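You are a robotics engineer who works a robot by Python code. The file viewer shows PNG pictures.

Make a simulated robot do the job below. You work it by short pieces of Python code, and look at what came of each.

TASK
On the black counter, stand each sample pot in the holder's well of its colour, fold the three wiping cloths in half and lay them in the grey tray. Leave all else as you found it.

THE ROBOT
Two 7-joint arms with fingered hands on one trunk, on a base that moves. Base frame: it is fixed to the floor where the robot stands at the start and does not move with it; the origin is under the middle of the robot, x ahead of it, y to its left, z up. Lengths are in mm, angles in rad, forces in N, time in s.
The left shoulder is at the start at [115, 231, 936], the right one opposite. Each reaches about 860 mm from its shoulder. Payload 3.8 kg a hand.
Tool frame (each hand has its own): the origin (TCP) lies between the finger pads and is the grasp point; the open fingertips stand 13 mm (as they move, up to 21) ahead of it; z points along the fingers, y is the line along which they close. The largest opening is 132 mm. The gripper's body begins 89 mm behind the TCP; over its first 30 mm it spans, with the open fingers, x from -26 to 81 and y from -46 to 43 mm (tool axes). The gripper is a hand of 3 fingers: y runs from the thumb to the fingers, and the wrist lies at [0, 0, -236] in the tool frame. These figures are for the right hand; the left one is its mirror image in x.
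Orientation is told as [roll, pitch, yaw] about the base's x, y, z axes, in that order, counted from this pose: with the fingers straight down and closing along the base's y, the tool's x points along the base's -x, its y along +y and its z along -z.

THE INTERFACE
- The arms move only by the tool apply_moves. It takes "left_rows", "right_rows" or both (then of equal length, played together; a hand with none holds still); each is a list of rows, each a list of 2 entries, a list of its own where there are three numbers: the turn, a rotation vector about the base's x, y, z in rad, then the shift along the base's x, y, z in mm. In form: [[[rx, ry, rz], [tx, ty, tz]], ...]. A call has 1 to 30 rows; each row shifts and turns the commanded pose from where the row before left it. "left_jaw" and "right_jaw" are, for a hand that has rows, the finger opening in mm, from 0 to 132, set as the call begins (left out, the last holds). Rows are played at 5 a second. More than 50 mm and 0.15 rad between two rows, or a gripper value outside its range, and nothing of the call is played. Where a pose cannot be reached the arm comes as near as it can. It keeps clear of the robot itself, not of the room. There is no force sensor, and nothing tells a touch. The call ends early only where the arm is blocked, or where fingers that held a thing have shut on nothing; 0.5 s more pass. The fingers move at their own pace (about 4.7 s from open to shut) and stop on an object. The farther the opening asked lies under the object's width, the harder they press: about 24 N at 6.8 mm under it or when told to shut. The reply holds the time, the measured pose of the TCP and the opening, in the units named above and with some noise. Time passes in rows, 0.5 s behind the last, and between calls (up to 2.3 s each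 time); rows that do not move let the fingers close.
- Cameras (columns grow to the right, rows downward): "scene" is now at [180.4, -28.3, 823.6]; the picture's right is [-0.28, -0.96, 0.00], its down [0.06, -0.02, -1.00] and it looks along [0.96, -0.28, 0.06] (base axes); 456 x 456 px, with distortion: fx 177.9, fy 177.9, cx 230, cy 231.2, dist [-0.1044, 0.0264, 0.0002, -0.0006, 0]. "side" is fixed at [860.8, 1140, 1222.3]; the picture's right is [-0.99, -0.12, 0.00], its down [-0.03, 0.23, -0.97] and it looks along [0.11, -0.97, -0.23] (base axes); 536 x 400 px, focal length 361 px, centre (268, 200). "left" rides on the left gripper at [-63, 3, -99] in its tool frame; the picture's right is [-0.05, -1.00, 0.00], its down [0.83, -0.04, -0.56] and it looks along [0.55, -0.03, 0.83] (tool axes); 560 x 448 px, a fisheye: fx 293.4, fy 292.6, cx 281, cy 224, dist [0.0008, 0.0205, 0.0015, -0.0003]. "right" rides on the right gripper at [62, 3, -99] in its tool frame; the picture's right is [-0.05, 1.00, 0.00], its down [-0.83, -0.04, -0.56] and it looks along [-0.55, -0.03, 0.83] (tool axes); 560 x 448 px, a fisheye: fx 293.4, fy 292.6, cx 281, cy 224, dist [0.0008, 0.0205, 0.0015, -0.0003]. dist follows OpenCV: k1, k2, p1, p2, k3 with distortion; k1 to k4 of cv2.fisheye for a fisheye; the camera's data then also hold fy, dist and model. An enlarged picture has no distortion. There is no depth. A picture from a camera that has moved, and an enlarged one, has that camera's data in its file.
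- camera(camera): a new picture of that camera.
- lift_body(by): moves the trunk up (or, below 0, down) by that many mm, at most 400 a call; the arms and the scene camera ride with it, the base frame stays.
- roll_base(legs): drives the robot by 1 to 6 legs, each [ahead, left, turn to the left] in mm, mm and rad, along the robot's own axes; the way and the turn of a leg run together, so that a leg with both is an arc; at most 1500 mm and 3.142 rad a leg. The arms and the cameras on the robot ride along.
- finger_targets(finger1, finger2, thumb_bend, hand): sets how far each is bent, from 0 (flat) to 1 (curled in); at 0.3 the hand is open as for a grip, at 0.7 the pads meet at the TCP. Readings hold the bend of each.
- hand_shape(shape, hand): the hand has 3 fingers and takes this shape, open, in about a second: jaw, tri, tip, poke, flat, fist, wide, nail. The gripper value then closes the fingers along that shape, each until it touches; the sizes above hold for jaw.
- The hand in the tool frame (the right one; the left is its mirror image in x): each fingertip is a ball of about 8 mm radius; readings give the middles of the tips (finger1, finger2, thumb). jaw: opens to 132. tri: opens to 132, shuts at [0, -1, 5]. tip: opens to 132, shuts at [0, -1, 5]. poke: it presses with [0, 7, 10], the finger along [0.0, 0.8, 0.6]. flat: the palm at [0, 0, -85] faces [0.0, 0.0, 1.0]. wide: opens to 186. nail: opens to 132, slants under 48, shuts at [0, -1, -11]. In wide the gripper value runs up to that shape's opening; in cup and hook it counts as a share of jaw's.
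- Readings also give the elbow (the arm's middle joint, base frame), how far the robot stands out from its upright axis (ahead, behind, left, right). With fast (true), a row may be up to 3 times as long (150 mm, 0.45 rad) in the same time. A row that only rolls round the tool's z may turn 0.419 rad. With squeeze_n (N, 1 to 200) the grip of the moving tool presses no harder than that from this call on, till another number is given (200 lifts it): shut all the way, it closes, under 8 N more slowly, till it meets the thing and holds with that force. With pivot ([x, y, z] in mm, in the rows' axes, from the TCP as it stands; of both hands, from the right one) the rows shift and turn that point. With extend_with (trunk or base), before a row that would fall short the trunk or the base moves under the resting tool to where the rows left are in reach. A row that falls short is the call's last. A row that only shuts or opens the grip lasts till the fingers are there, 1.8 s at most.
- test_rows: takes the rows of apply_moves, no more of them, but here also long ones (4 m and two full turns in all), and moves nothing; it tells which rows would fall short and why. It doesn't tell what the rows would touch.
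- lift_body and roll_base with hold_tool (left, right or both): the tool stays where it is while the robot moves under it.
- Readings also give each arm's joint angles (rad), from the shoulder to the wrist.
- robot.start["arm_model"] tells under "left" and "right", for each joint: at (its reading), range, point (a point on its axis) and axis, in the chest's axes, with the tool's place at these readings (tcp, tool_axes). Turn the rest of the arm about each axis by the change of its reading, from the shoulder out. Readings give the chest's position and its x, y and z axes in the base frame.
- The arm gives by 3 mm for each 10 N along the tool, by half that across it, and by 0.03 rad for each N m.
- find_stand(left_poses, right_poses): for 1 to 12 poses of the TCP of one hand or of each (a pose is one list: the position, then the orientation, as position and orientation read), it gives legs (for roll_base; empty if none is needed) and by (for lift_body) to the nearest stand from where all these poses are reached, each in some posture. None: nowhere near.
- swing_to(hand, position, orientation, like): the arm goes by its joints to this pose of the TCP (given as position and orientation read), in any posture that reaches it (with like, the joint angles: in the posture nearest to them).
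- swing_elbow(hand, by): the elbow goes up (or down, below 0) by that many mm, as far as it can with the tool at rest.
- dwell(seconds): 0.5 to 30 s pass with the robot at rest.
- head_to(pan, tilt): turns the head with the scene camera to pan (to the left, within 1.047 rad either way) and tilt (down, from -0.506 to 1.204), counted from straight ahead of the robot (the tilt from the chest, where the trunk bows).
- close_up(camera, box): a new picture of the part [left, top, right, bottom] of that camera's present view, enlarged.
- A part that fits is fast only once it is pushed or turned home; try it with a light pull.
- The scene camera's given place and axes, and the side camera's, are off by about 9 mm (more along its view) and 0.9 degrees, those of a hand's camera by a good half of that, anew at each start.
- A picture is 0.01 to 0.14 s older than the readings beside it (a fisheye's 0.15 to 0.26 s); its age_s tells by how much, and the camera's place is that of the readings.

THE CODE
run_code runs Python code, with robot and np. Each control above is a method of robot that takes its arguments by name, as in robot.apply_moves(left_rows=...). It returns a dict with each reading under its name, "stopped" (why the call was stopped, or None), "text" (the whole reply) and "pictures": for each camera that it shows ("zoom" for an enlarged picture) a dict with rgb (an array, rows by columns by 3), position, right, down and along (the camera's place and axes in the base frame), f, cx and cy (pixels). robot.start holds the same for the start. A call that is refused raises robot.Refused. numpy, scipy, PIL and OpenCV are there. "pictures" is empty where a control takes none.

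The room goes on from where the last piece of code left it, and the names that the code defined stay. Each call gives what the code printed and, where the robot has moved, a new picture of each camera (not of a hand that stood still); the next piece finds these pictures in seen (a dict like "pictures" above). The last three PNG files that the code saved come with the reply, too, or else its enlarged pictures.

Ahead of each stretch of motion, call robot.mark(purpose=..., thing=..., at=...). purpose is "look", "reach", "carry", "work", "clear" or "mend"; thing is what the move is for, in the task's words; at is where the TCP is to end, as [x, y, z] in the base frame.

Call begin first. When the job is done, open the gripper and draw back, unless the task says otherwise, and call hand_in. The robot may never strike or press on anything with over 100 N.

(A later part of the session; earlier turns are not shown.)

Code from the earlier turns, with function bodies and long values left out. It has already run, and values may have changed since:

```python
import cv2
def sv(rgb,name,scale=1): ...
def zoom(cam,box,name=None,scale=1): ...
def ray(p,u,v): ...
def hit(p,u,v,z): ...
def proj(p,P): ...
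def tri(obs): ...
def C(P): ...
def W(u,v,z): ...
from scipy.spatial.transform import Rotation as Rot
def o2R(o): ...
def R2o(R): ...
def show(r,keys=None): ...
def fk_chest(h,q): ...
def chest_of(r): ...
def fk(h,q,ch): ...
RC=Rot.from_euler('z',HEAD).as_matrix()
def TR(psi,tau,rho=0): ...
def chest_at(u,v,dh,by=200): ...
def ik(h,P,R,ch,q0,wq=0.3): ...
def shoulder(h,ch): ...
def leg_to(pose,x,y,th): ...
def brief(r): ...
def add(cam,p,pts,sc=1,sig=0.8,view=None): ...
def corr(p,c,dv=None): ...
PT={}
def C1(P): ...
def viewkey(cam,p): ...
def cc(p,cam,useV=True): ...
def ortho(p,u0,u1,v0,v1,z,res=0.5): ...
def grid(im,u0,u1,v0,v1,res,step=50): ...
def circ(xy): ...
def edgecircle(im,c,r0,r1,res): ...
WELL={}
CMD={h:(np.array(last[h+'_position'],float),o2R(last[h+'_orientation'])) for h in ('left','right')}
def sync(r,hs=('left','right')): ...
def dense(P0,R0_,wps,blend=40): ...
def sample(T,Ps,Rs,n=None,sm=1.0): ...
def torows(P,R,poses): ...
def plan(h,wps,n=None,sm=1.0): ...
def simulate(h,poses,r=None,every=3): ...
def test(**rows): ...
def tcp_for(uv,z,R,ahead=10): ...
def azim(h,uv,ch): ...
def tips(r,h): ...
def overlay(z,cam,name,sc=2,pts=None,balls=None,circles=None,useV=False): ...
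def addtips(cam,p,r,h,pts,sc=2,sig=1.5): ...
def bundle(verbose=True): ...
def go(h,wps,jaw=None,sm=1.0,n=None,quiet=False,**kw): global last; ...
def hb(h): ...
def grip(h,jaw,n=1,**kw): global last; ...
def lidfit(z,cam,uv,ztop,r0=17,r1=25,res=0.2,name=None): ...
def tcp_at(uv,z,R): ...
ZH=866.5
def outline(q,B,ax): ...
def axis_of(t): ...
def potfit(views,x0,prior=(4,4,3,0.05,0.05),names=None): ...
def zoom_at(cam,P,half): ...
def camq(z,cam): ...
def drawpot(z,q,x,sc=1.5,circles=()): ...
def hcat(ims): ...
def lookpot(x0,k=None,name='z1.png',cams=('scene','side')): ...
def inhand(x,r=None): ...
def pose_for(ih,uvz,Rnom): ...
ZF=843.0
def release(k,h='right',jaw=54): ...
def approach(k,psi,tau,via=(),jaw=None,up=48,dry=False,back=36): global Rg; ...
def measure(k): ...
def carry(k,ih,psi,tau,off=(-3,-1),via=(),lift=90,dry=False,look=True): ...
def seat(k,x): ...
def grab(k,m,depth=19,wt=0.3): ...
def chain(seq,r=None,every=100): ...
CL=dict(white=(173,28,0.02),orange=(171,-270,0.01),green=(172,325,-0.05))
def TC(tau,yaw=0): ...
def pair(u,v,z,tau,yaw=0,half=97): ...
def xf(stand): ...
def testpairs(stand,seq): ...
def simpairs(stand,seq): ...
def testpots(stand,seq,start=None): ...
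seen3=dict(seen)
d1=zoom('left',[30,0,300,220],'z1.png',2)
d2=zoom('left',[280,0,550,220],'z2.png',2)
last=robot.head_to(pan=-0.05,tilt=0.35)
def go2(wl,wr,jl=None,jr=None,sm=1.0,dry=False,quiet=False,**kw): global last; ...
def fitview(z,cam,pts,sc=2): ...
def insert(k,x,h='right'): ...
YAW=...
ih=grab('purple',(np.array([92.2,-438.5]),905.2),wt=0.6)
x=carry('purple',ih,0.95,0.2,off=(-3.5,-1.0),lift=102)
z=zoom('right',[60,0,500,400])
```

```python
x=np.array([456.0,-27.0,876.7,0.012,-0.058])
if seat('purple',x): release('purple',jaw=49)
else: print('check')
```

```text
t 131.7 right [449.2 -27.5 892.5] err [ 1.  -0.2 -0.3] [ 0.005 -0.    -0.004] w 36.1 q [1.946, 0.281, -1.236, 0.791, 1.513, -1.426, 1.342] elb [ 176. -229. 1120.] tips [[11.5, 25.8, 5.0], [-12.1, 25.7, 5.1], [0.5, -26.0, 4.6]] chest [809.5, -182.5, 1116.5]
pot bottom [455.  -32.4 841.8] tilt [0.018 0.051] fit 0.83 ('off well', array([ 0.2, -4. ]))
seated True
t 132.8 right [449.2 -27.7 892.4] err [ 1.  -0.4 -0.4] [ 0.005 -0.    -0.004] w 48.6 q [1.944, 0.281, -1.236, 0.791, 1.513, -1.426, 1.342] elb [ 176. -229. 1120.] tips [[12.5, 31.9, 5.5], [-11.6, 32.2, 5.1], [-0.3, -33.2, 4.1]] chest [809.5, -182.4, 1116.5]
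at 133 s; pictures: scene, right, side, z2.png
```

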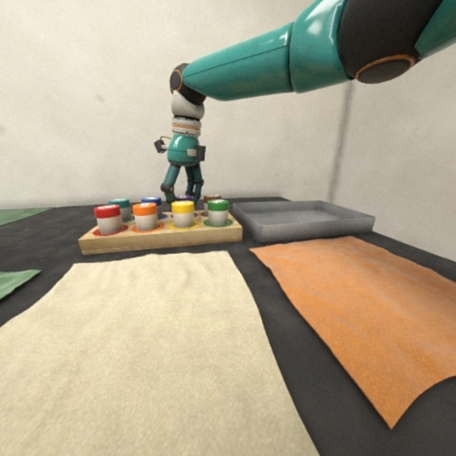

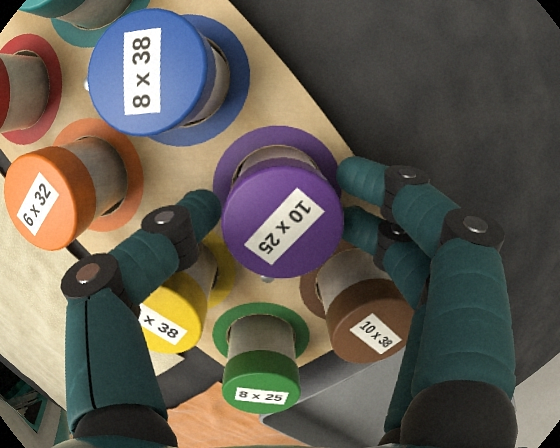

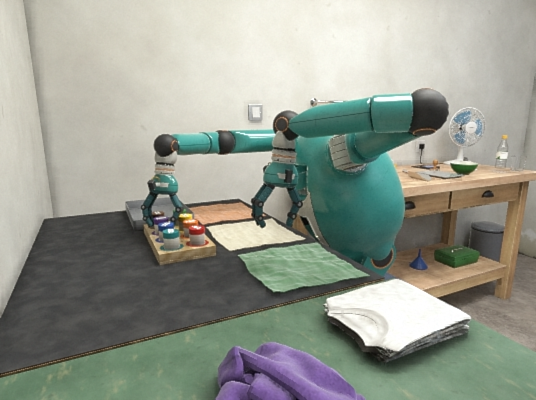

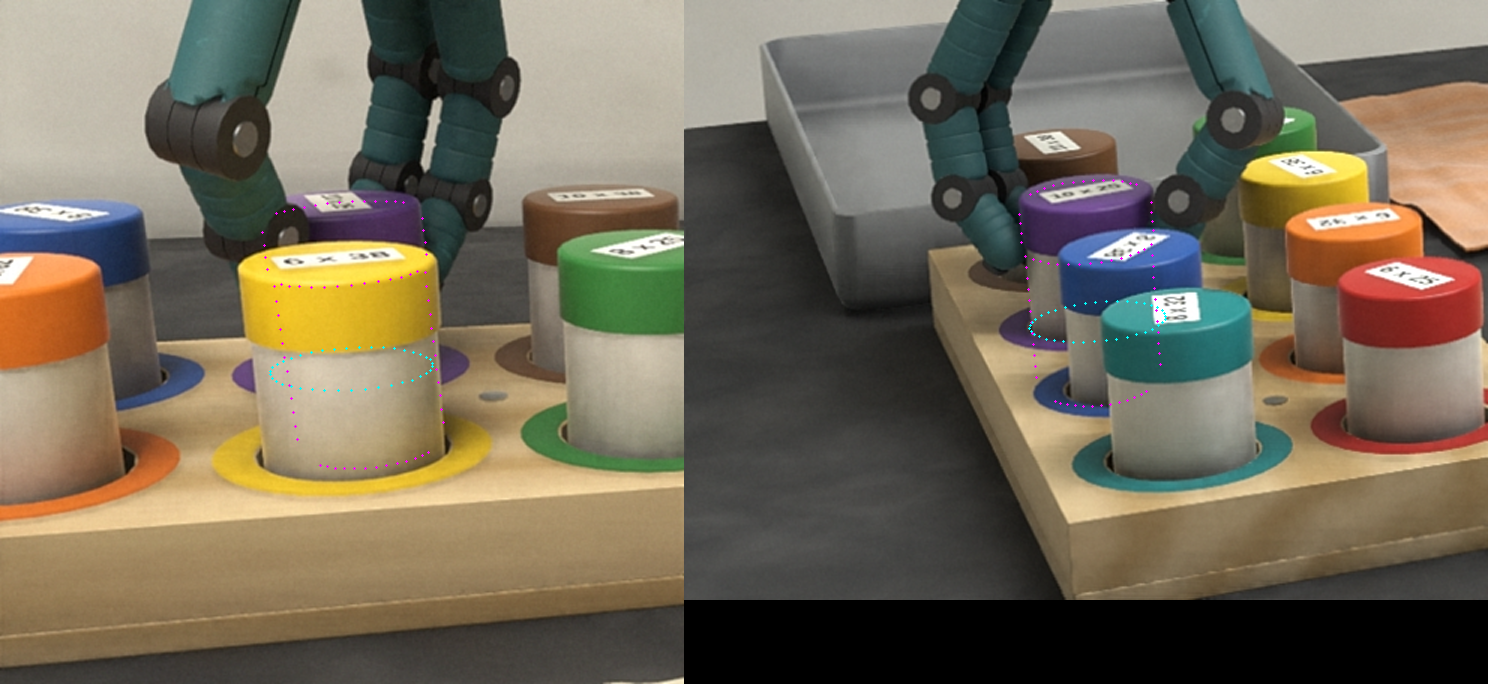

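```python
Vl=fitview(d2,'left',dict(Hg=(217,554),Hb=(251,42),S1=(78,371),wR=(134,674),oL=(195,662),cR=(561,982)))
Vl1=fitview(d1,'left',dict(Hr=(700,394),Hr0=(724,405),S2=(804,104),wL=(767,508),gR=(701,541)))
def hitC(q,u,v,z,sc=2): return C1(hit(q,(u+.5)/sc-.5,(v+.5)/sc-.5,z))[:2]
q1=corr(d1,'left',Vl1);q2=corr(d2,'left',Vl)
CORN=dict(white=[hitC(q1,767,508,840),hitC(q2,134,674,840),hitC(q2,126,1017,840),hitC(q1,885,938,840)],
 orange=[hitC(q2,195,662,840),hitC(q2,593,585,840),hitC(q2,458,970,840),hitC(q2,178,1009,840)],
 green=[hitC(q1,258,587,840),hitC(q1,701,541,840),hitC(q1,820,958,840),np.array([52.,459.])])
for k,c in CORN.items():
    c=np.array(c);ml=(c[0]+c[3])/2;mr=(c[1]+c[2])/2;d=ml-mr
    CL[k]=(*c.mean(0),float(np.arctan2(-d[0],d[1])));print(k,c.tolist(),np.round(CL[k],3),[round(np.linalg.norm(c[i]-c[i-1])) for i in range(4)])
qq=corr(seen3['left'],'left',(Vl+Vl1)/2)
sv(grid(ortho(qq,0,340,-450,500,840,0.8),0,340,-450,500,0.8),'z1.png')
```

```text
view [-1.022  1.363 -1.53 ] [6.876 3.695 2.288] rms px 0.22874028470093535
view [-1.371  2.085 -0.273] [5.556 4.604 1.242] rms px 0.34726407115973373
white [[298.9, 151.6], [294.3, -99.6], [39.0, -93.5], [44.3, 159.2]] [169.125  29.425  -0.02 ] [255, 251, 255, 253]
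orange [[295.0, -140.9], [298.6, -391.5], [44.9, -394.2], [40.6, -142.8]] [ 169.775 -267.35     0.016] [254, 251, 254, 251]
green [[303.9, 449.3], [290.0, 192.7], [34.8, 212.1], [52.0, 459.0]] [170.175 328.275  -0.062] [252, 257, 256, 247]
at 133 s; pictures: z1.png
```

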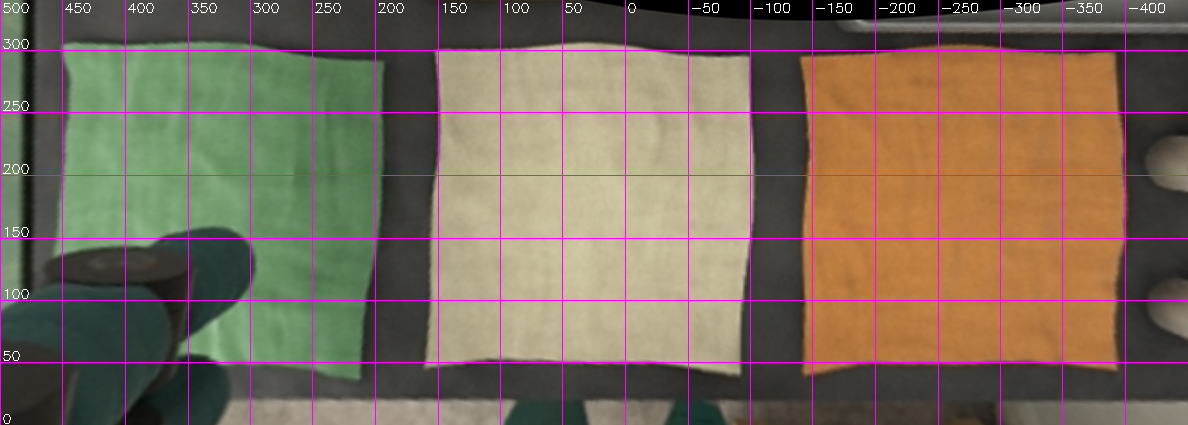

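```python
HALF=95
u,v,yw=CL['white'];u+=1.5
hov=pair(u,v,895,0,yw,HALF);Pr,Rr_=CMD['right'];Pl,Rl_=CMD['left']
robot.mark(purpose='reach',thing='white wiping cloth',at=[float(a) for a in W(u,v,850)])
wr=[(Pr+[0,0,58],Rr_,20),(W(270,-55,945),hov['right'][1],45),(*hov['right'],30)]
wl=[(Pl+(hov['left'][0]-Pl)*0.1,Rl_,45),(W(190,170,930),hov['left'][1],45),(*hov['left'],30)]
r=go2(wl,wr,jr=52)
```

```text
t 136.1 left [172.9 124.4 895.4] err [ 0.4 -0.   0.4] [-0.002  0.001 -0.003] w 63.5 q [1.81, 1.356, -1.332, 2.506, -1.499, 1.415, -1.414] elb [ 198.  420. 1175.] tips [[-12.5, 39.7, 4.4], [12.3, 40.3, 4.9], [-0.3, -40.6, 3.5]] chest [809.9, -182.3, 1115.6]
t 136.1 right [169.5 -65.7 893.8] err [ 0.7 -0.2 -1.2] [-0.    -0.003 -0.003] w 52.1 q [1.848, 0.7, -1.248, 2.105, 1.58, -1.59, 1.634] elb [ 151. -364. 1125.] tips [[11.5, 33.9, 4.5], [-12.0, 34.0, 4.5], [-0.2, -35.2, 3.1]] chest [809.9, -182.3, 1115.6]
at 136 s; pictures: scene, right, left, side
```

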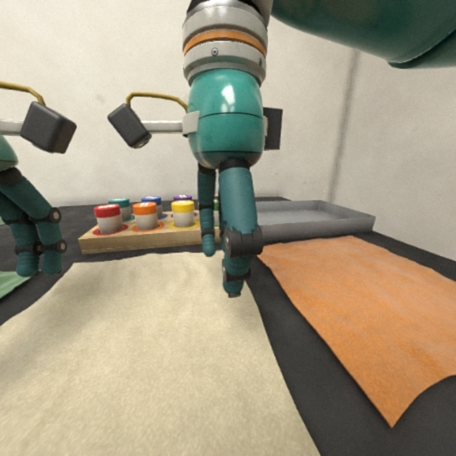

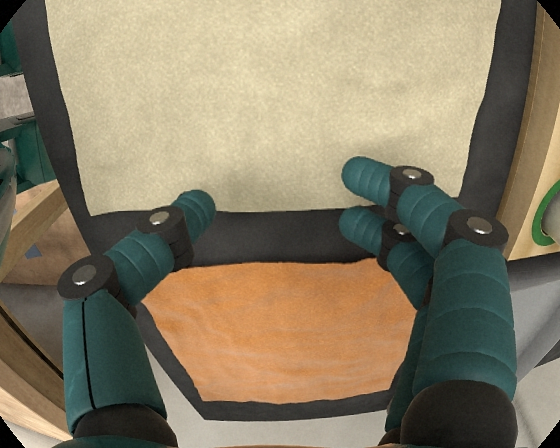

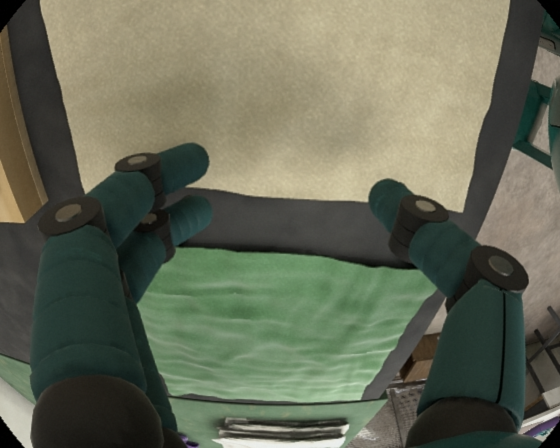

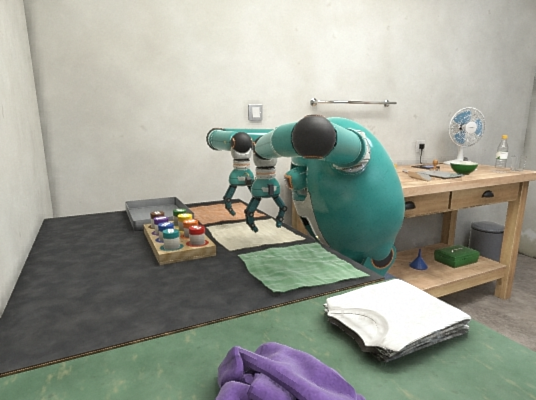

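```python
f1=zoom('left',[100,100,470,300]);overlay(f1,'left','z3.png',1.6,balls=tips(last,'left'))
ims=[]
for h in ('left','right'):
    q=cc(seen[h],h,False);c=C1(last[h+'_position'])
    im=grid(ortho(q,10,350,c[1]-110,c[1]+110,840,0.5),10,350,c[1]-110,c[1]+110,0.5)
    for t in tips(last,h): t=C1(t);cv2.circle(im,(int((c[1]+110-t[1])/.5),int((350-t[0])/.5)),16,(255,0,0),1)
    ims.append(im)
sv(hcat(ims),'z1.png')
f2=zoom('side',[200,160,320,260]);overlay(f2,'side','z2.png',2,balls=np.r_[tips(last,'left'),tips(last,'right')])
```

```text
at 136 s; pictures: z3.png, z1.png, z2.png
```

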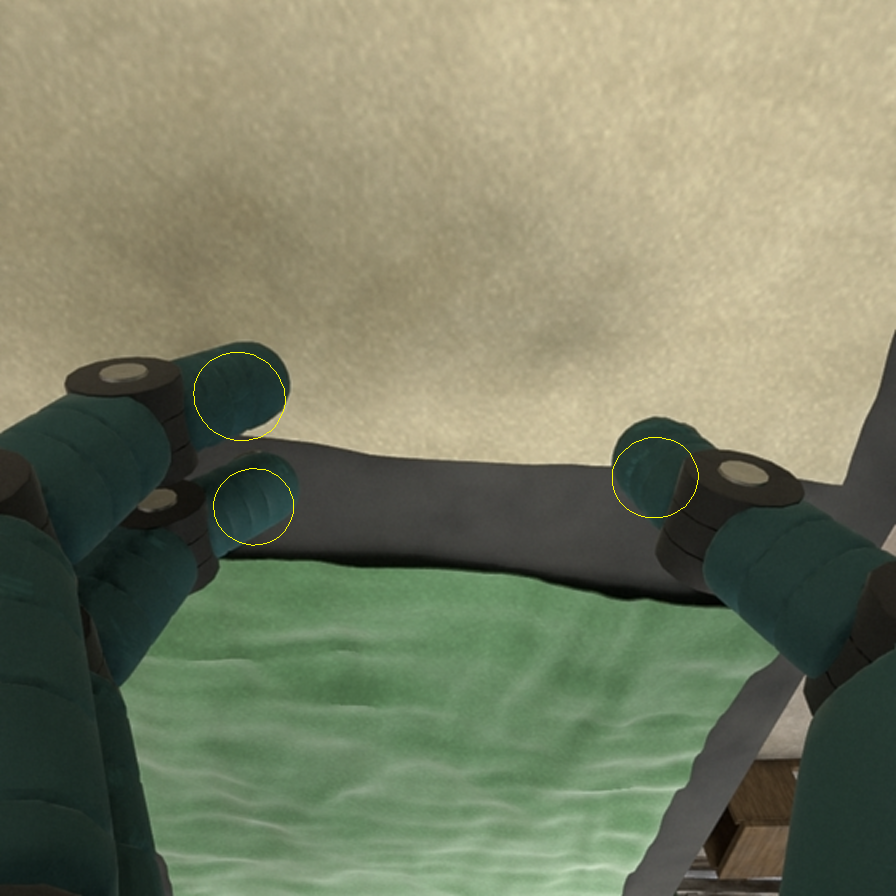

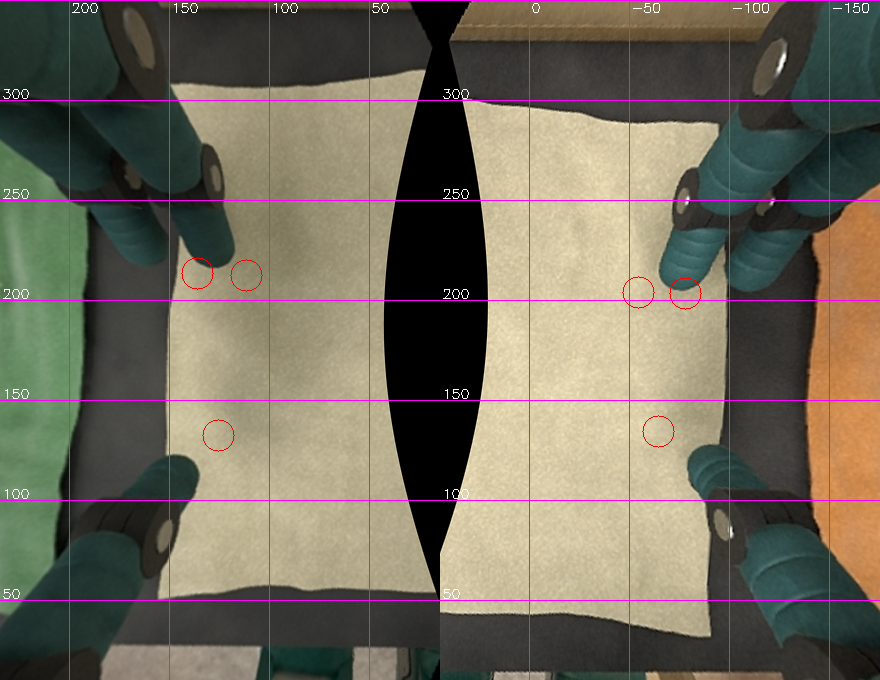

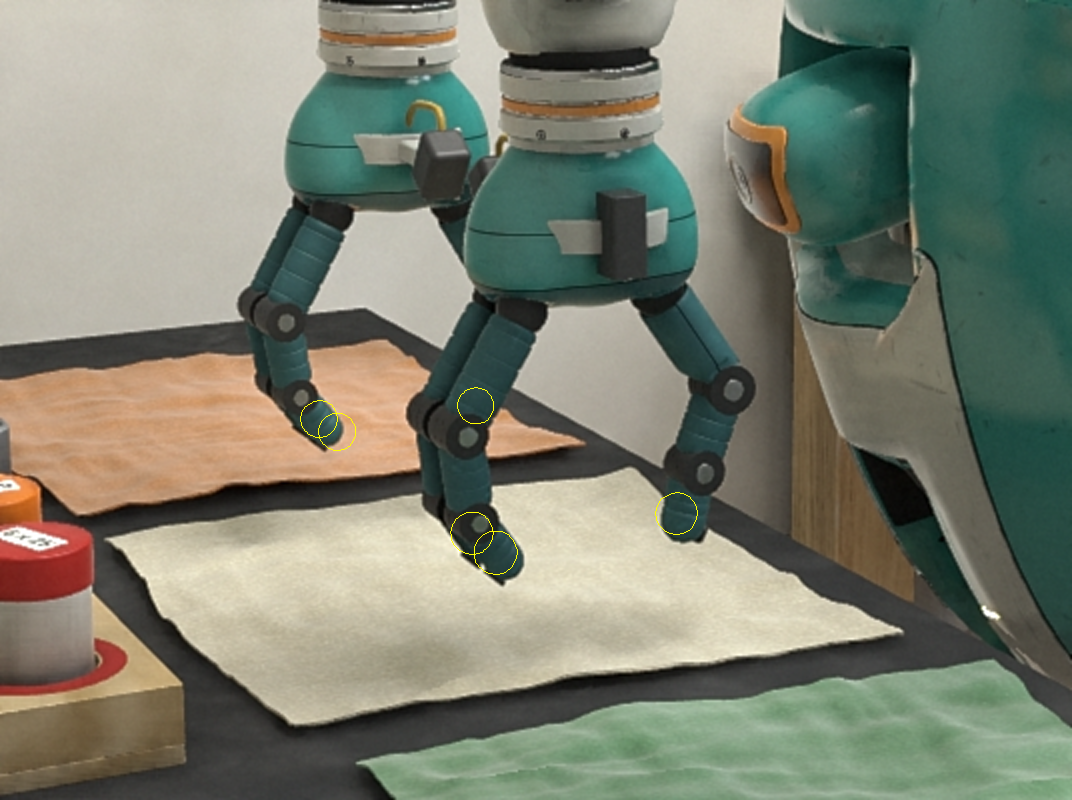

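```python
R_=TC(0,-0.02)
tl=W(179.5,122,853);tr=W(163,-68,849.5)
r=go2([(tl+[0,0,14],R_,14),(tl,R_,4)],[(tr+[0,0,14],R_,14),(tr,R_,4)],jr=64,sm=0.5)
f2=zoom('side',[215,205,295,260],'z2.png',2);f3=zoom('scene',[0,220,300,400],'z1.png',2)
```

```text
t 138.0 left [179.7 122.3 854.2] err [0.2 0.3 1.2] [-0.    -0.004 -0.002] w 63.5 q [1.728, 1.306, -1.417, 2.473, -1.656, 1.365, -1.405] elb [ 204.  414. 1154.] tips [[-12.5, 39.7, 4.4], [12.3, 40.3, 4.9], [-0.3, -40.6, 3.5]] chest [808.7, -182.8, 1117.5]
t 138.0 right [164.  -68.4 850. ] err [ 1.  -0.4  0.5] [-0.002 -0.003 -0.003] w 63.1 q [1.766, 0.684, -1.319, 2.115, 1.464, -1.541, 1.639] elb [ 148. -367. 1099.] tips [[12.4, 40.2, 5.4], [-12.1, 39.3, 4.5], [-0.2, -40.1, 4.4]] chest [808.7, -182.8, 1117.5]
at 138 s; pictures: scene, right, left, side, z2.png, z1.png
```

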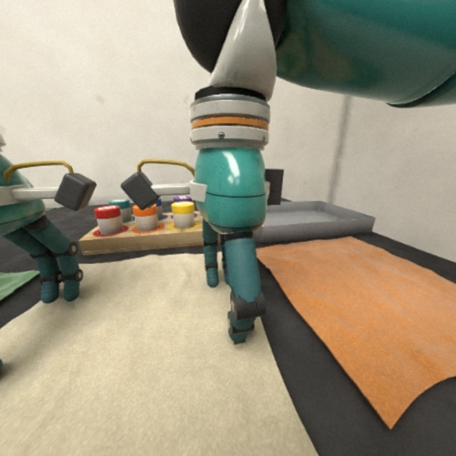

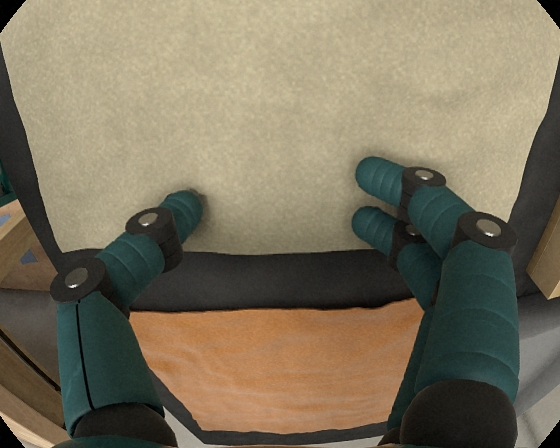

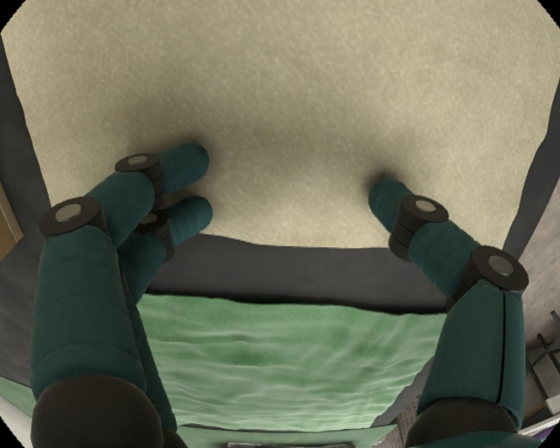

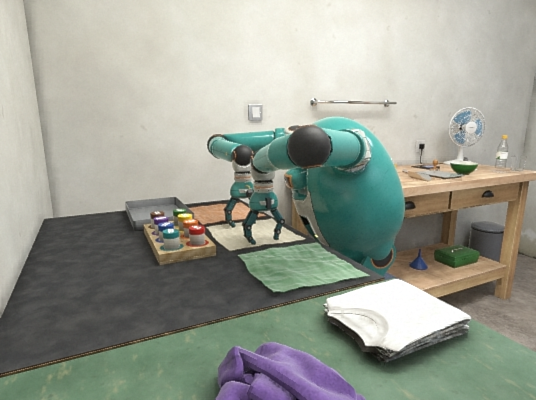

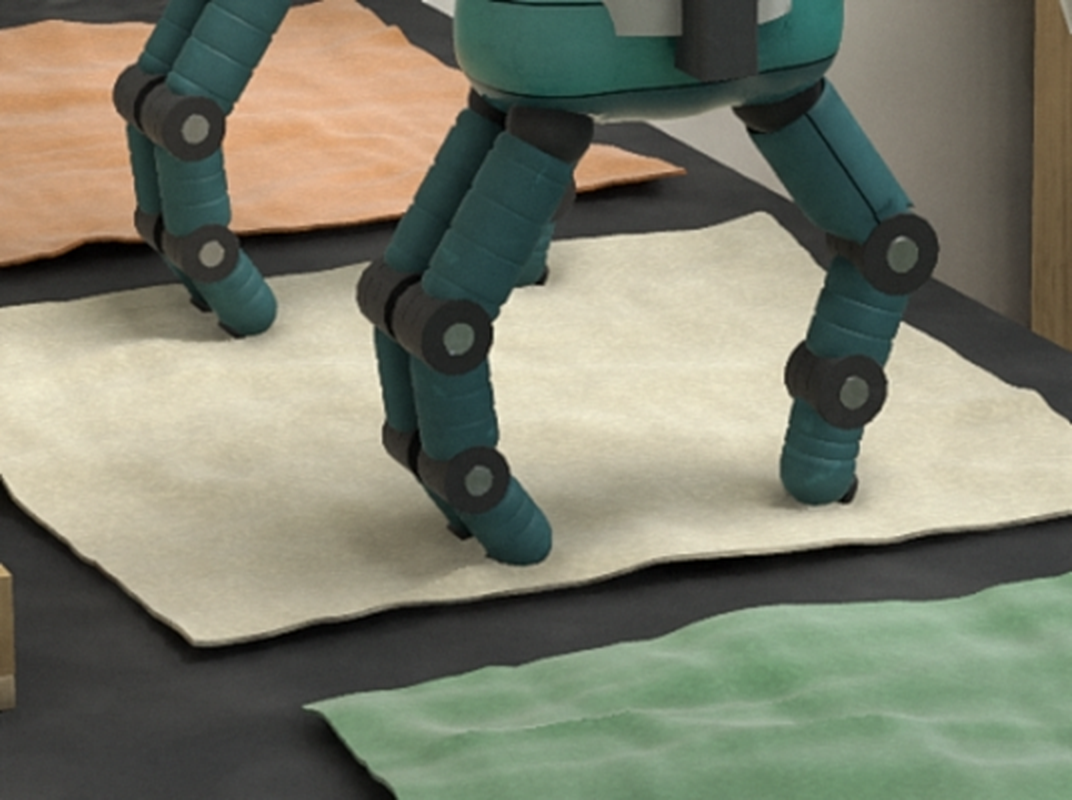

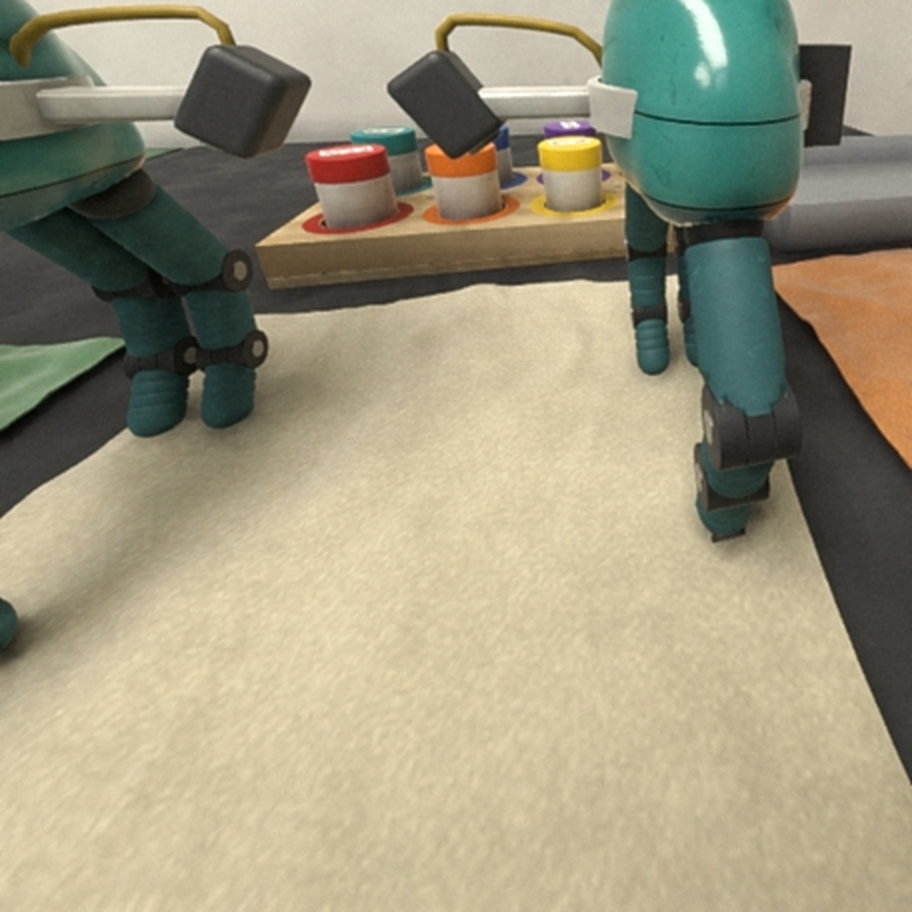

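```python
robot.mark(purpose='work',thing='white wiping cloth',at=[float(a) for a in (tl+tr)/2-[0,0,2]])
def both(rows_l,rows_r=None,jl=None,jr=None,**kw):
    global last
    rows_r=rows_r or rows_l
    a=dict(left_rows=rows_l,right_rows=rows_r)
    if jl is not None: a['left_jaw']=jl
    if jr is not None: a['right_jaw']=jr
    last=robot.apply_moves(**a,**kw)
    for h,rows in (('left',rows_l),('right',rows_r)):
        P,R=CMD[h]
        for rv,t in rows: P=P+np.array(t);R=Rot.from_rotvec(rv).as_matrix()@R
        CMD[h]=(P,R)
    if last['stopped']: print(last['text'])
    hb('left');hb('right');return last
Z=[[0,0,0],[0,0,0]]
r=both([[[0,0,0],[0,0,-2]]])
```

```text
t 138.6 left [179.7 122.3 854.1] err [0.2 0.3 3.1] [ 0.002 -0.01  -0.003] w 63.5 q [1.728, 1.304, -1.419, 2.477, -1.665, 1.367, -1.398] elb [ 205.  413. 1154.] tips [[-12.1, 38.6, 5.1], [12.3, 40.3, 4.9], [-0.3, -40.6, 3.5]] chest [808.4, -183.1, 1117.5]
t 138.6 right [163.8 -68.4 850. ] err [ 0.8 -0.4  2.5] [ 0.     0.    -0.002] w 63.1 q [1.765, 0.684, -1.318, 2.112, 1.468, -1.541, 1.634] elb [ 148. -367. 1098.] tips [[12.4, 40.2, 5.4], [-11.7, 40.4, 5.1], [-0.2, -40.1, 4.4]] chest [808.4, -183.1, 1117.5]
at 139 s; pictures: scene, side
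```

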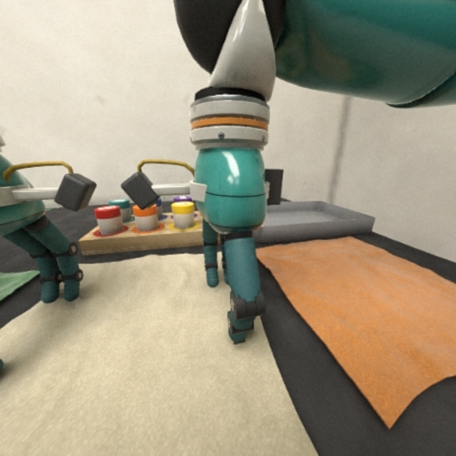

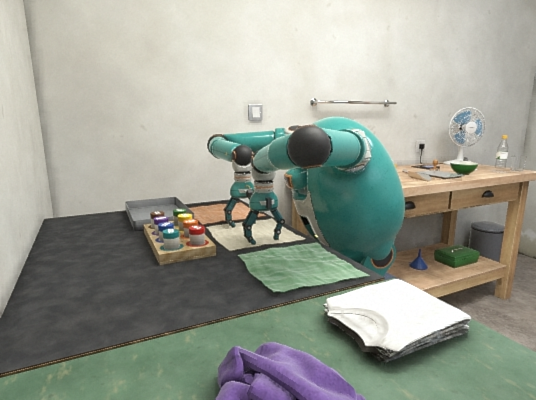

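```python
r=both([Z]*11,jl=0,jr=0,squeeze_n=20)
f2=zoom('side',[200,195,320,270],'z2.png',2);f3=zoom('scene',[0,200,340,456],'z1.png',2)
```

```text
t 143.8 left [179.6 121.7 854.1] err [ 0.1 -0.3  3.1] [-0.002 -0.003 -0.004] w 10.3 q [1.726, 1.304, -1.417, 2.473, -1.658, 1.363, -1.405] elb [ 204.  414. 1154.] tips [[-12.0, 24.8, 3.9], [11.7, 22.6, 4.5], [0.1, 10.4, -2.2]] chest [808.6, -183.0, 1117.4]
t 143.8 right [164.  -68.2 850.3] err [ 1.  -0.2  2.8] [-0.    -0.007 -0.002] w 7.6 q [1.766, 0.684, -1.318, 2.117, 1.461, -1.541, 1.641] elb [ 148. -367. 1099.] tips [[12.0, 7.1, 4.2], [-11.9, 7.7, 3.8], [-0.2, -6.7, 0.6]] chest [808.6, -183.0, 1117.4]
at 144 s; pictures: scene, right, left, side, z2.png, z1.png
```

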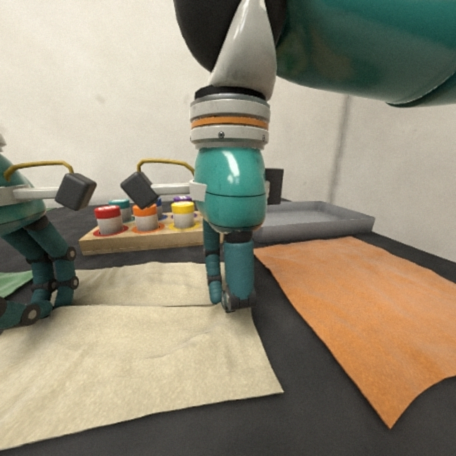

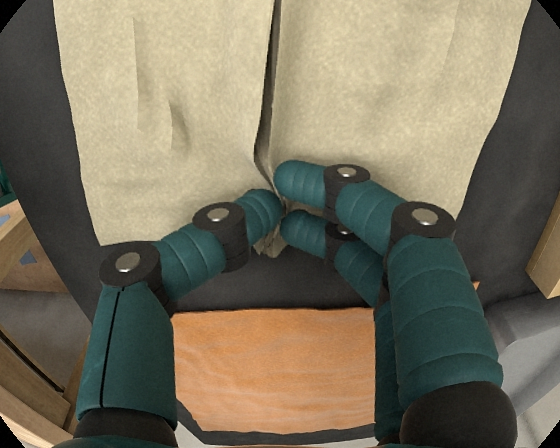

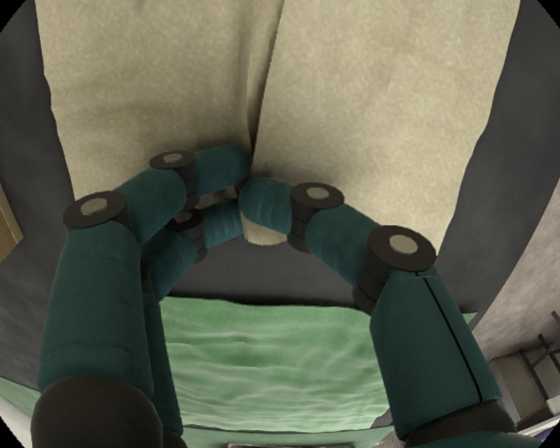

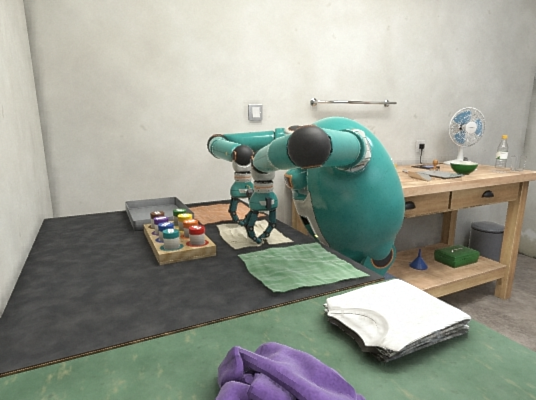

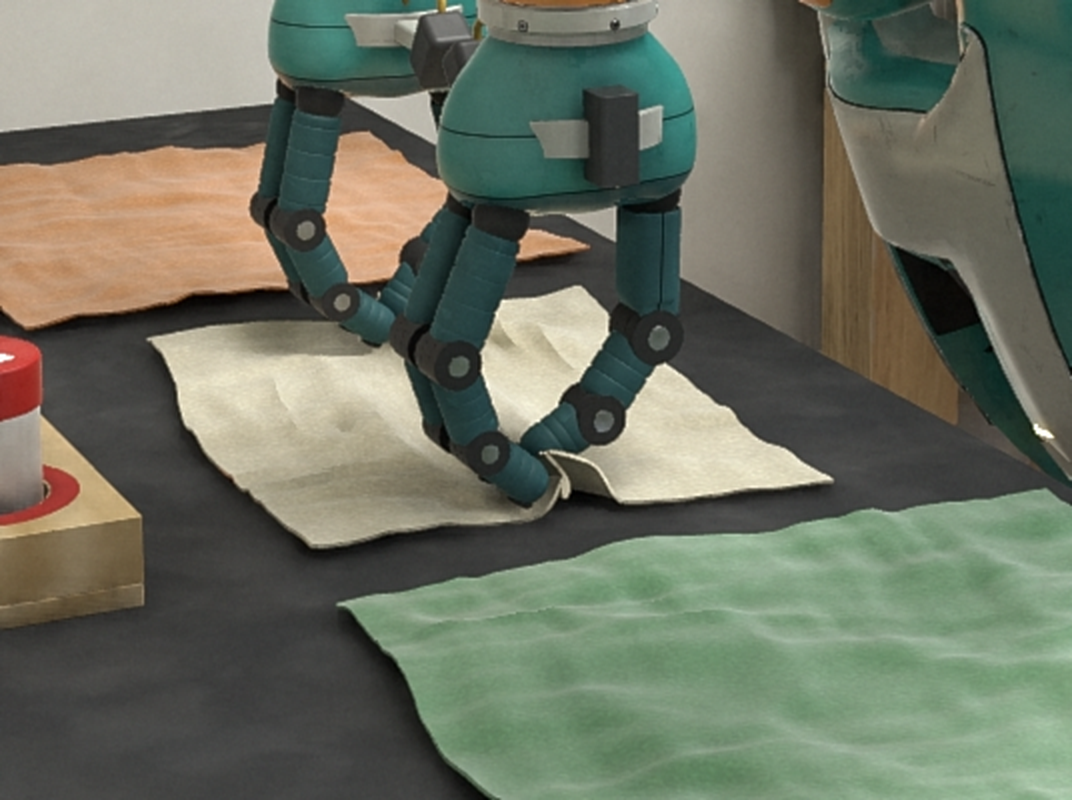

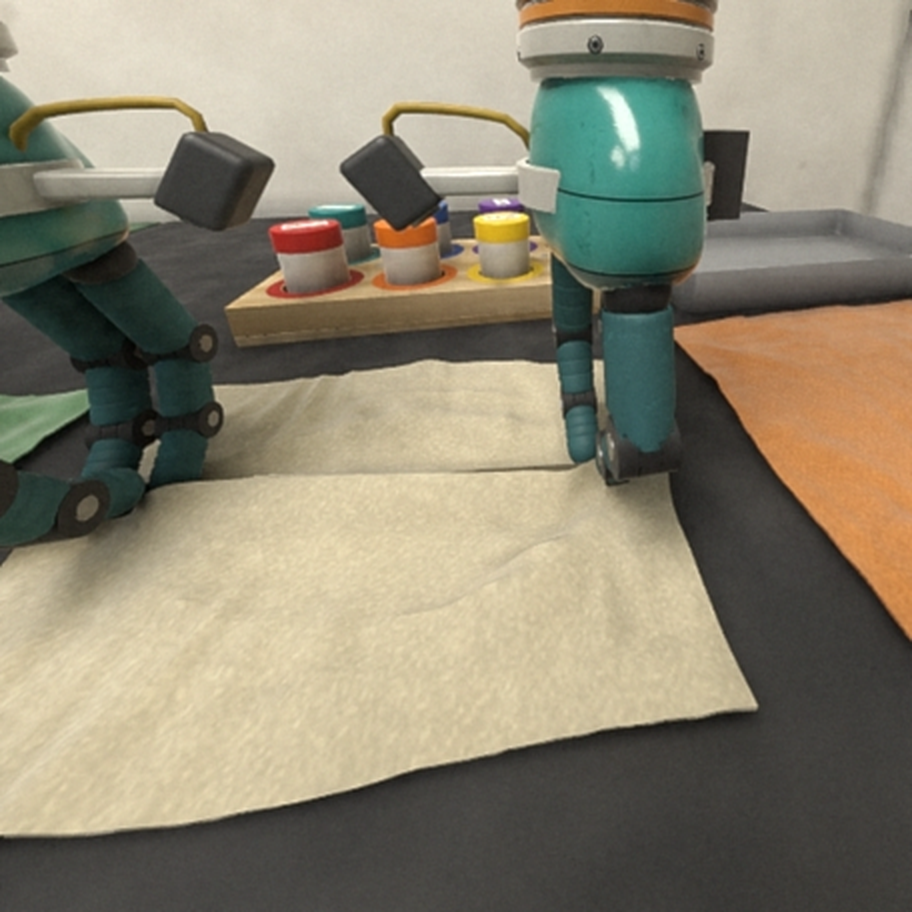

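```python
g1=zoom('right',[170,90,390,290],'z1.png',1.6);g2=zoom('left',[140,90,360,290],'z2.png',1.6)
ims=[]
for h in ('left','right'):
    q=cc(seen[h],h,False);c=C1(last[h+'_position'])
    im=grid(ortho(q,10,350,c[1]-110,c[1]+110,841 if h=='left' else 839,0.5),10,350,c[1]-110,c[1]+110,0.5)
    for t in tips(last,h): t=C1(t);cv2.circle(im,(int((c[1]+110-t[1])/.5),int((350-t[0])/.5)),16,(255,0,0),1)
    ims.append(im)
sv(hcat(ims),'z3.png')
```

```text
at 144 s; pictures: z1.png, z2.png, z3.png
```

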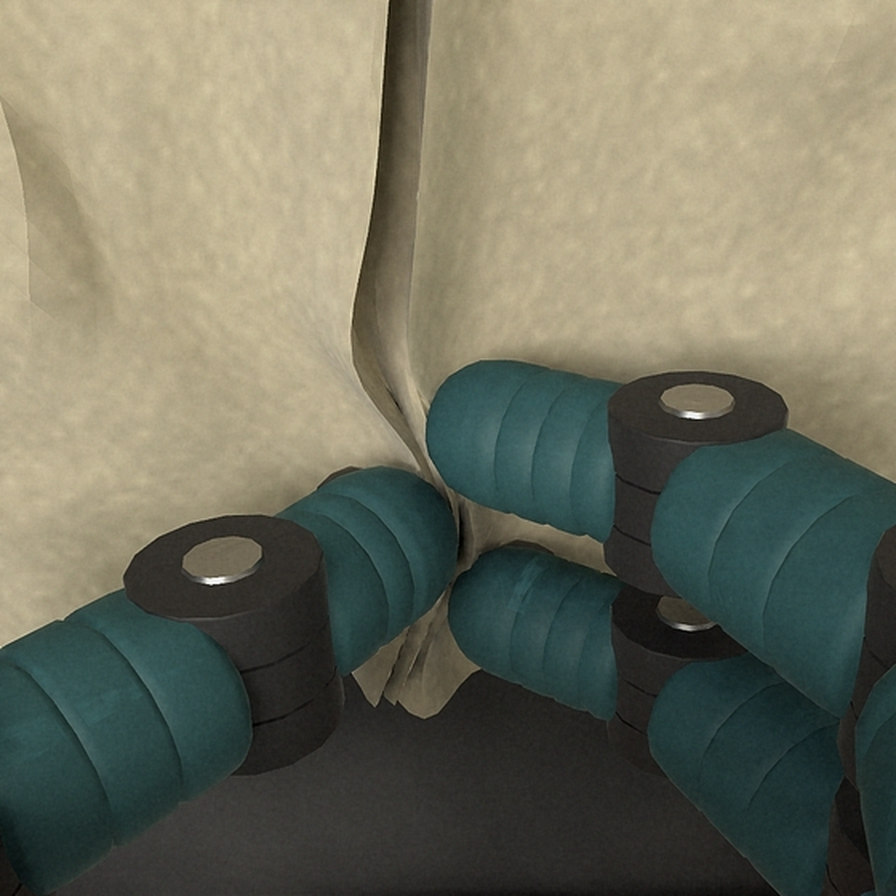

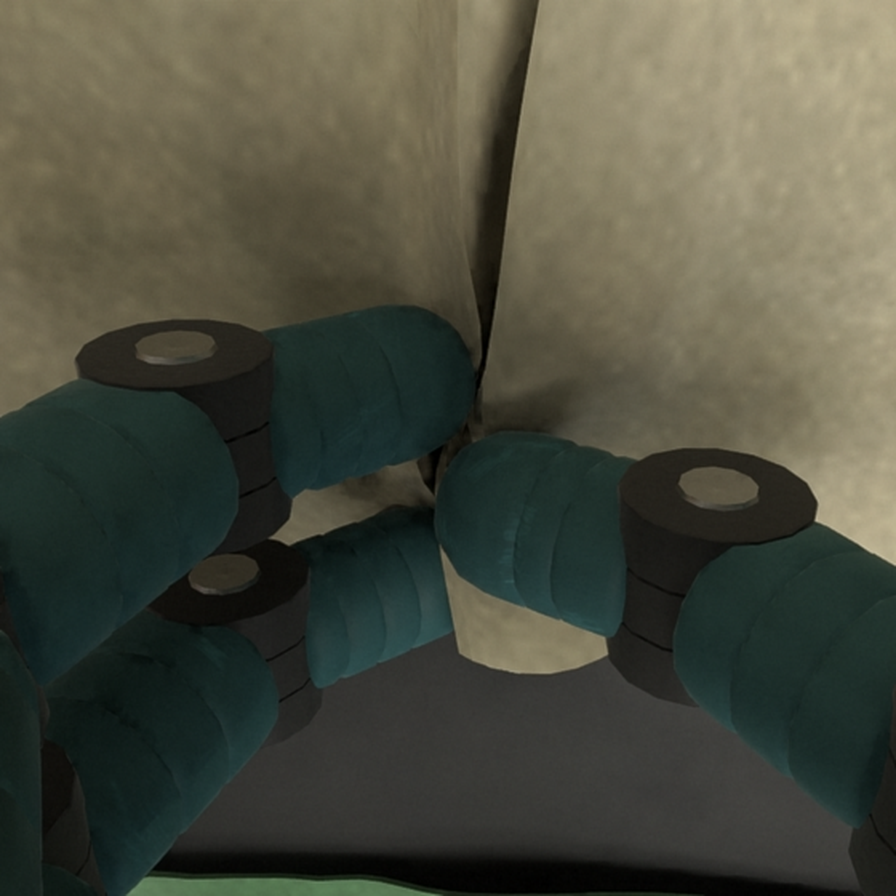

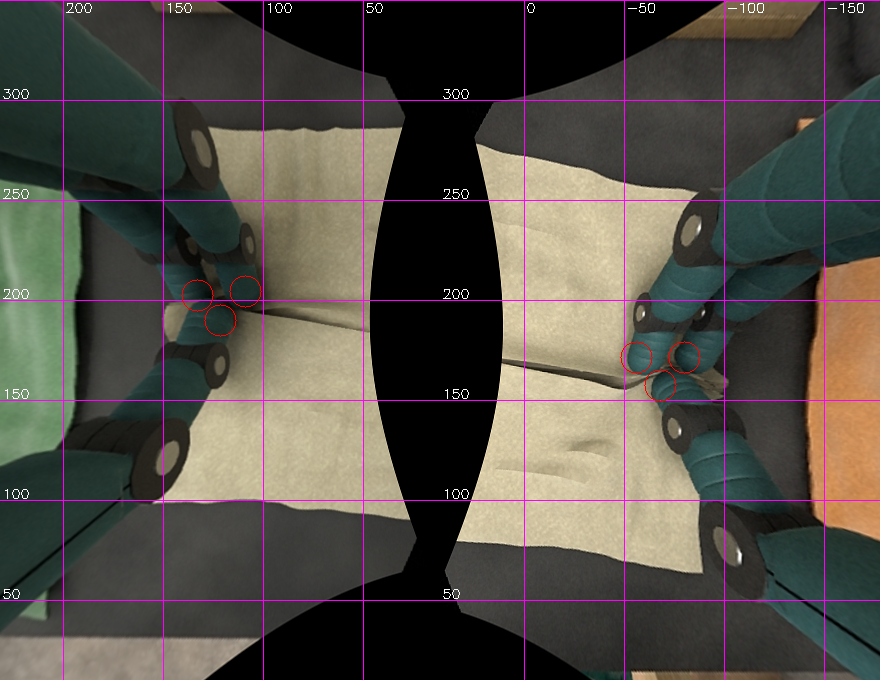

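```python
tl=CMD['left'][0];tr=CMD['right'][0];R0_=TC(0,0)
def dC(du,dv,dz): return RC@np.array([du,dv,dz],float)
wl=[(tl+dC(3,-2,25),R_,9),(tl+dC(20,-40,135),R0_,16)]
wr=[(tr+dC(7,-2,25),R_,9),(tr+dC(45,-40,135),R0_,16)]
r=go2(wl,wr,sm=0.7)
f2=zoom('side',[180,150,330,270],'z2.png',2)
```

```text
t 146.7 left [200.1  82.8 986. ] err [0.6 0.8 0. ] [ 0.004 -0.    -0.005] w 8.4 q [2.019, 1.25, -1.232, 2.299, -1.236, 1.56, -1.44] elb [ 213.  381. 1217.] tips [[-12.4, 21.0, 3.6], [11.7, 22.1, 4.5], [0.7, 10.2, -0.6]] chest [809.5, -182.5, 1117.1]
t 146.7 right [ 208.6 -107.9  981.8] err [ 0.6  0.1 -0.7] [ 0.002 -0.004 -0.003] w 0.0 q [1.937, 0.836, -1.108, 1.988, 1.761, -1.709, 1.414] elb [ 132. -394. 1171.] tips [[11.8, 0.7, 2.8], [-11.7, -0.2, 2.9], [-0.4, -1.3, -0.7]] chest [809.5, -182.5, 1117.1]
at 147 s; pictures: scene, right, left, side, z2.png
```

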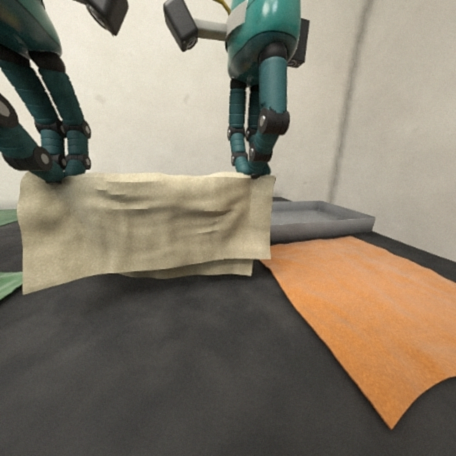

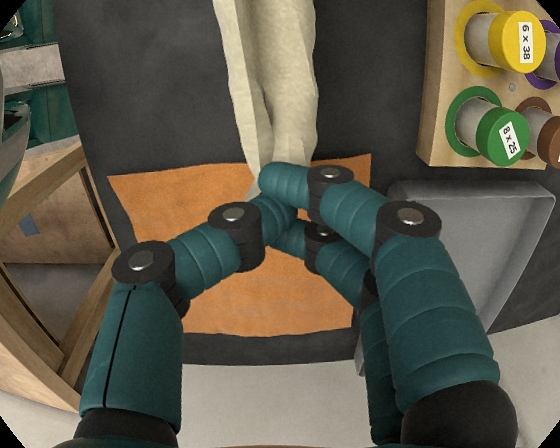

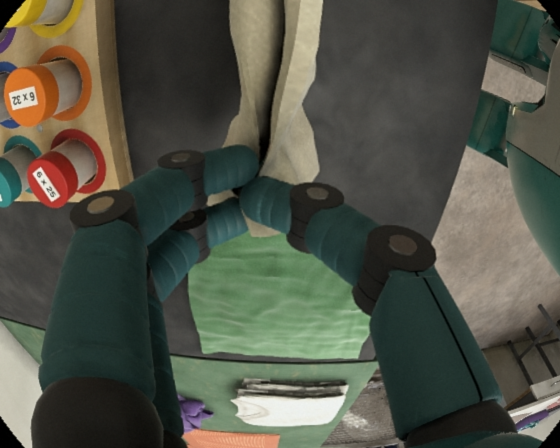

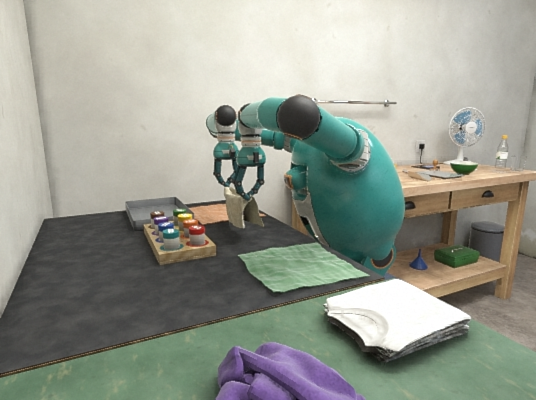

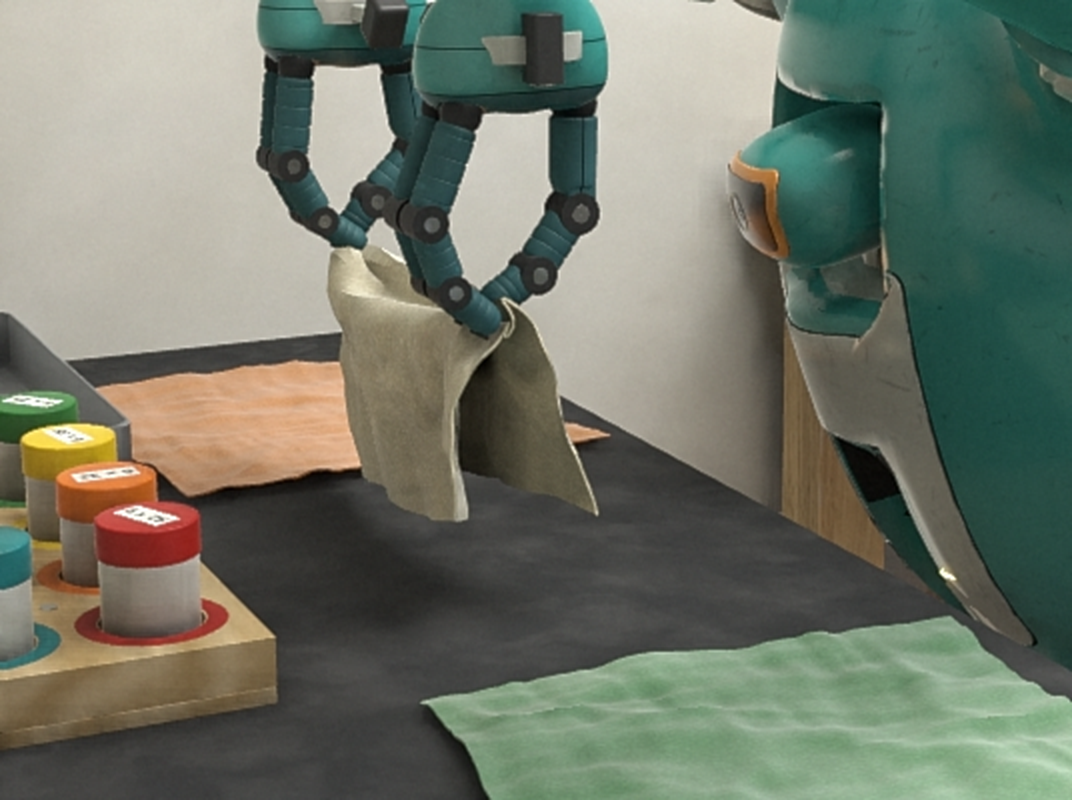

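```python
g1=zoom('scene',[190,120,310,230],'z1.png',2);g2=zoom('right',[170,90,390,290],'z2.png',1.5)
PIN={'left':np.array([0,16.,4]),'right':np.array([0,0.,2])}
OFF={'left':np.array([-4.,0,-3.5]),'right':np.array([4.5,1,1.])}
def hold(u,v,z,tau,side=0,yaw=0,half=None):
    half=half or HALF;out={}
    for h,sg in (('left',1),('right',-1)):
        R=TC(tau,yaw)
        if h=='left' and side: R=Rot.from_rotvec(RC@np.array([-side,0,0.])).as_matrix()@R
        p=np.array([u-sg*half*np.sin(yaw),v+sg*half*np.cos(yaw),z])-OFF[h]
        out[h]=(W(*p)-R@PIN[h],R)
    return out
def gopair(seq,**kw): return go2([(*p['left'],s_) for p,s_ in seq],[(*p['right'],s_) for p,s_ in seq],**kw)
for h in ('left','right'): print(h,C1(CMD[h][0]+CMD[h][1]@PIN[h])+OFF[h])
print(hold(400,-328,900,0.5,0.2)['left'][1][:,2]@RC)
for tau,sd,uu in ((0.75,0,480),(0.75,0,500),(0.75,0.1,505),(0.9,0,505)):
    print(tau,sd,uu,end=' ');gopair([(hold(240,-240,1000,0.15),40),(hold(uu,-328,1000,tau,sd),40),(hold(uu,-328,935,tau,sd),40),(hold(385,-328,853,0.55,sd),40)],dry=True)
```

```text
left [211.5  82.  978.5]
right [ 212.5 -107.   981.5]
[ 0.479 -0.174 -0.86 ]
0.75 0 480 19 every row is in reach
left fingertips at the last pose, as now bent (base frame): [[1396.0, -92.0, 858.0], [1384.0, -72.0, 859.0], [1380.0, -88.0, 857.0]]
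right fingertips at the last pose, as now bent (base frame): [[1480.0, -237.0, 851.0], [1493.0, -258.0, 850.0], [1484.0, -249.0, 852.0]]
0.75 0 500 20 every row is in reach
left fingertips at the last pose, as now bent (base frame): [[1397.0, -92.0, 858.0], [1384.0, -72.0, 859.0], [1381.0, -88.0, 857.0]]
right fingertips at the last pose, as now bent (base frame): [[1480.0, -237.0, 851.0], [1493.0, -258.0, 850.0], [1484.0, -249.0, 852.0]]
0.75 0.1 505 21 every row is in reach
left fingertips at the last pose, as now bent (base frame): [[1397.0, -92.0, 860.0], [1384.0, -71.0, 858.0], [1381.0, -88.0, 858.0]]
right fingertips at the last pose, as now bent (base frame): [[1481.0, -238.0, 851.0], [1493.0, -258.0, 850.0], [1484.0, -250.0, 852.0]]
0.9 0 505 21 every row is in reach
left fingertips at the last pose, as now bent (base frame): [[1397.0, -92.0, 858.0], [1384.0, -72.0, 859.0], [1381.0, -88.0, 857.0]]
right fingertips at the last pose, as now bent (base frame): [[1480.0, -237.0, 851.0], [1493.0, -258.0, 850.0], [1484.0, -249.0, 852.0]]
at 149 s; pictures: scene, side, z1.png, z2.png
```

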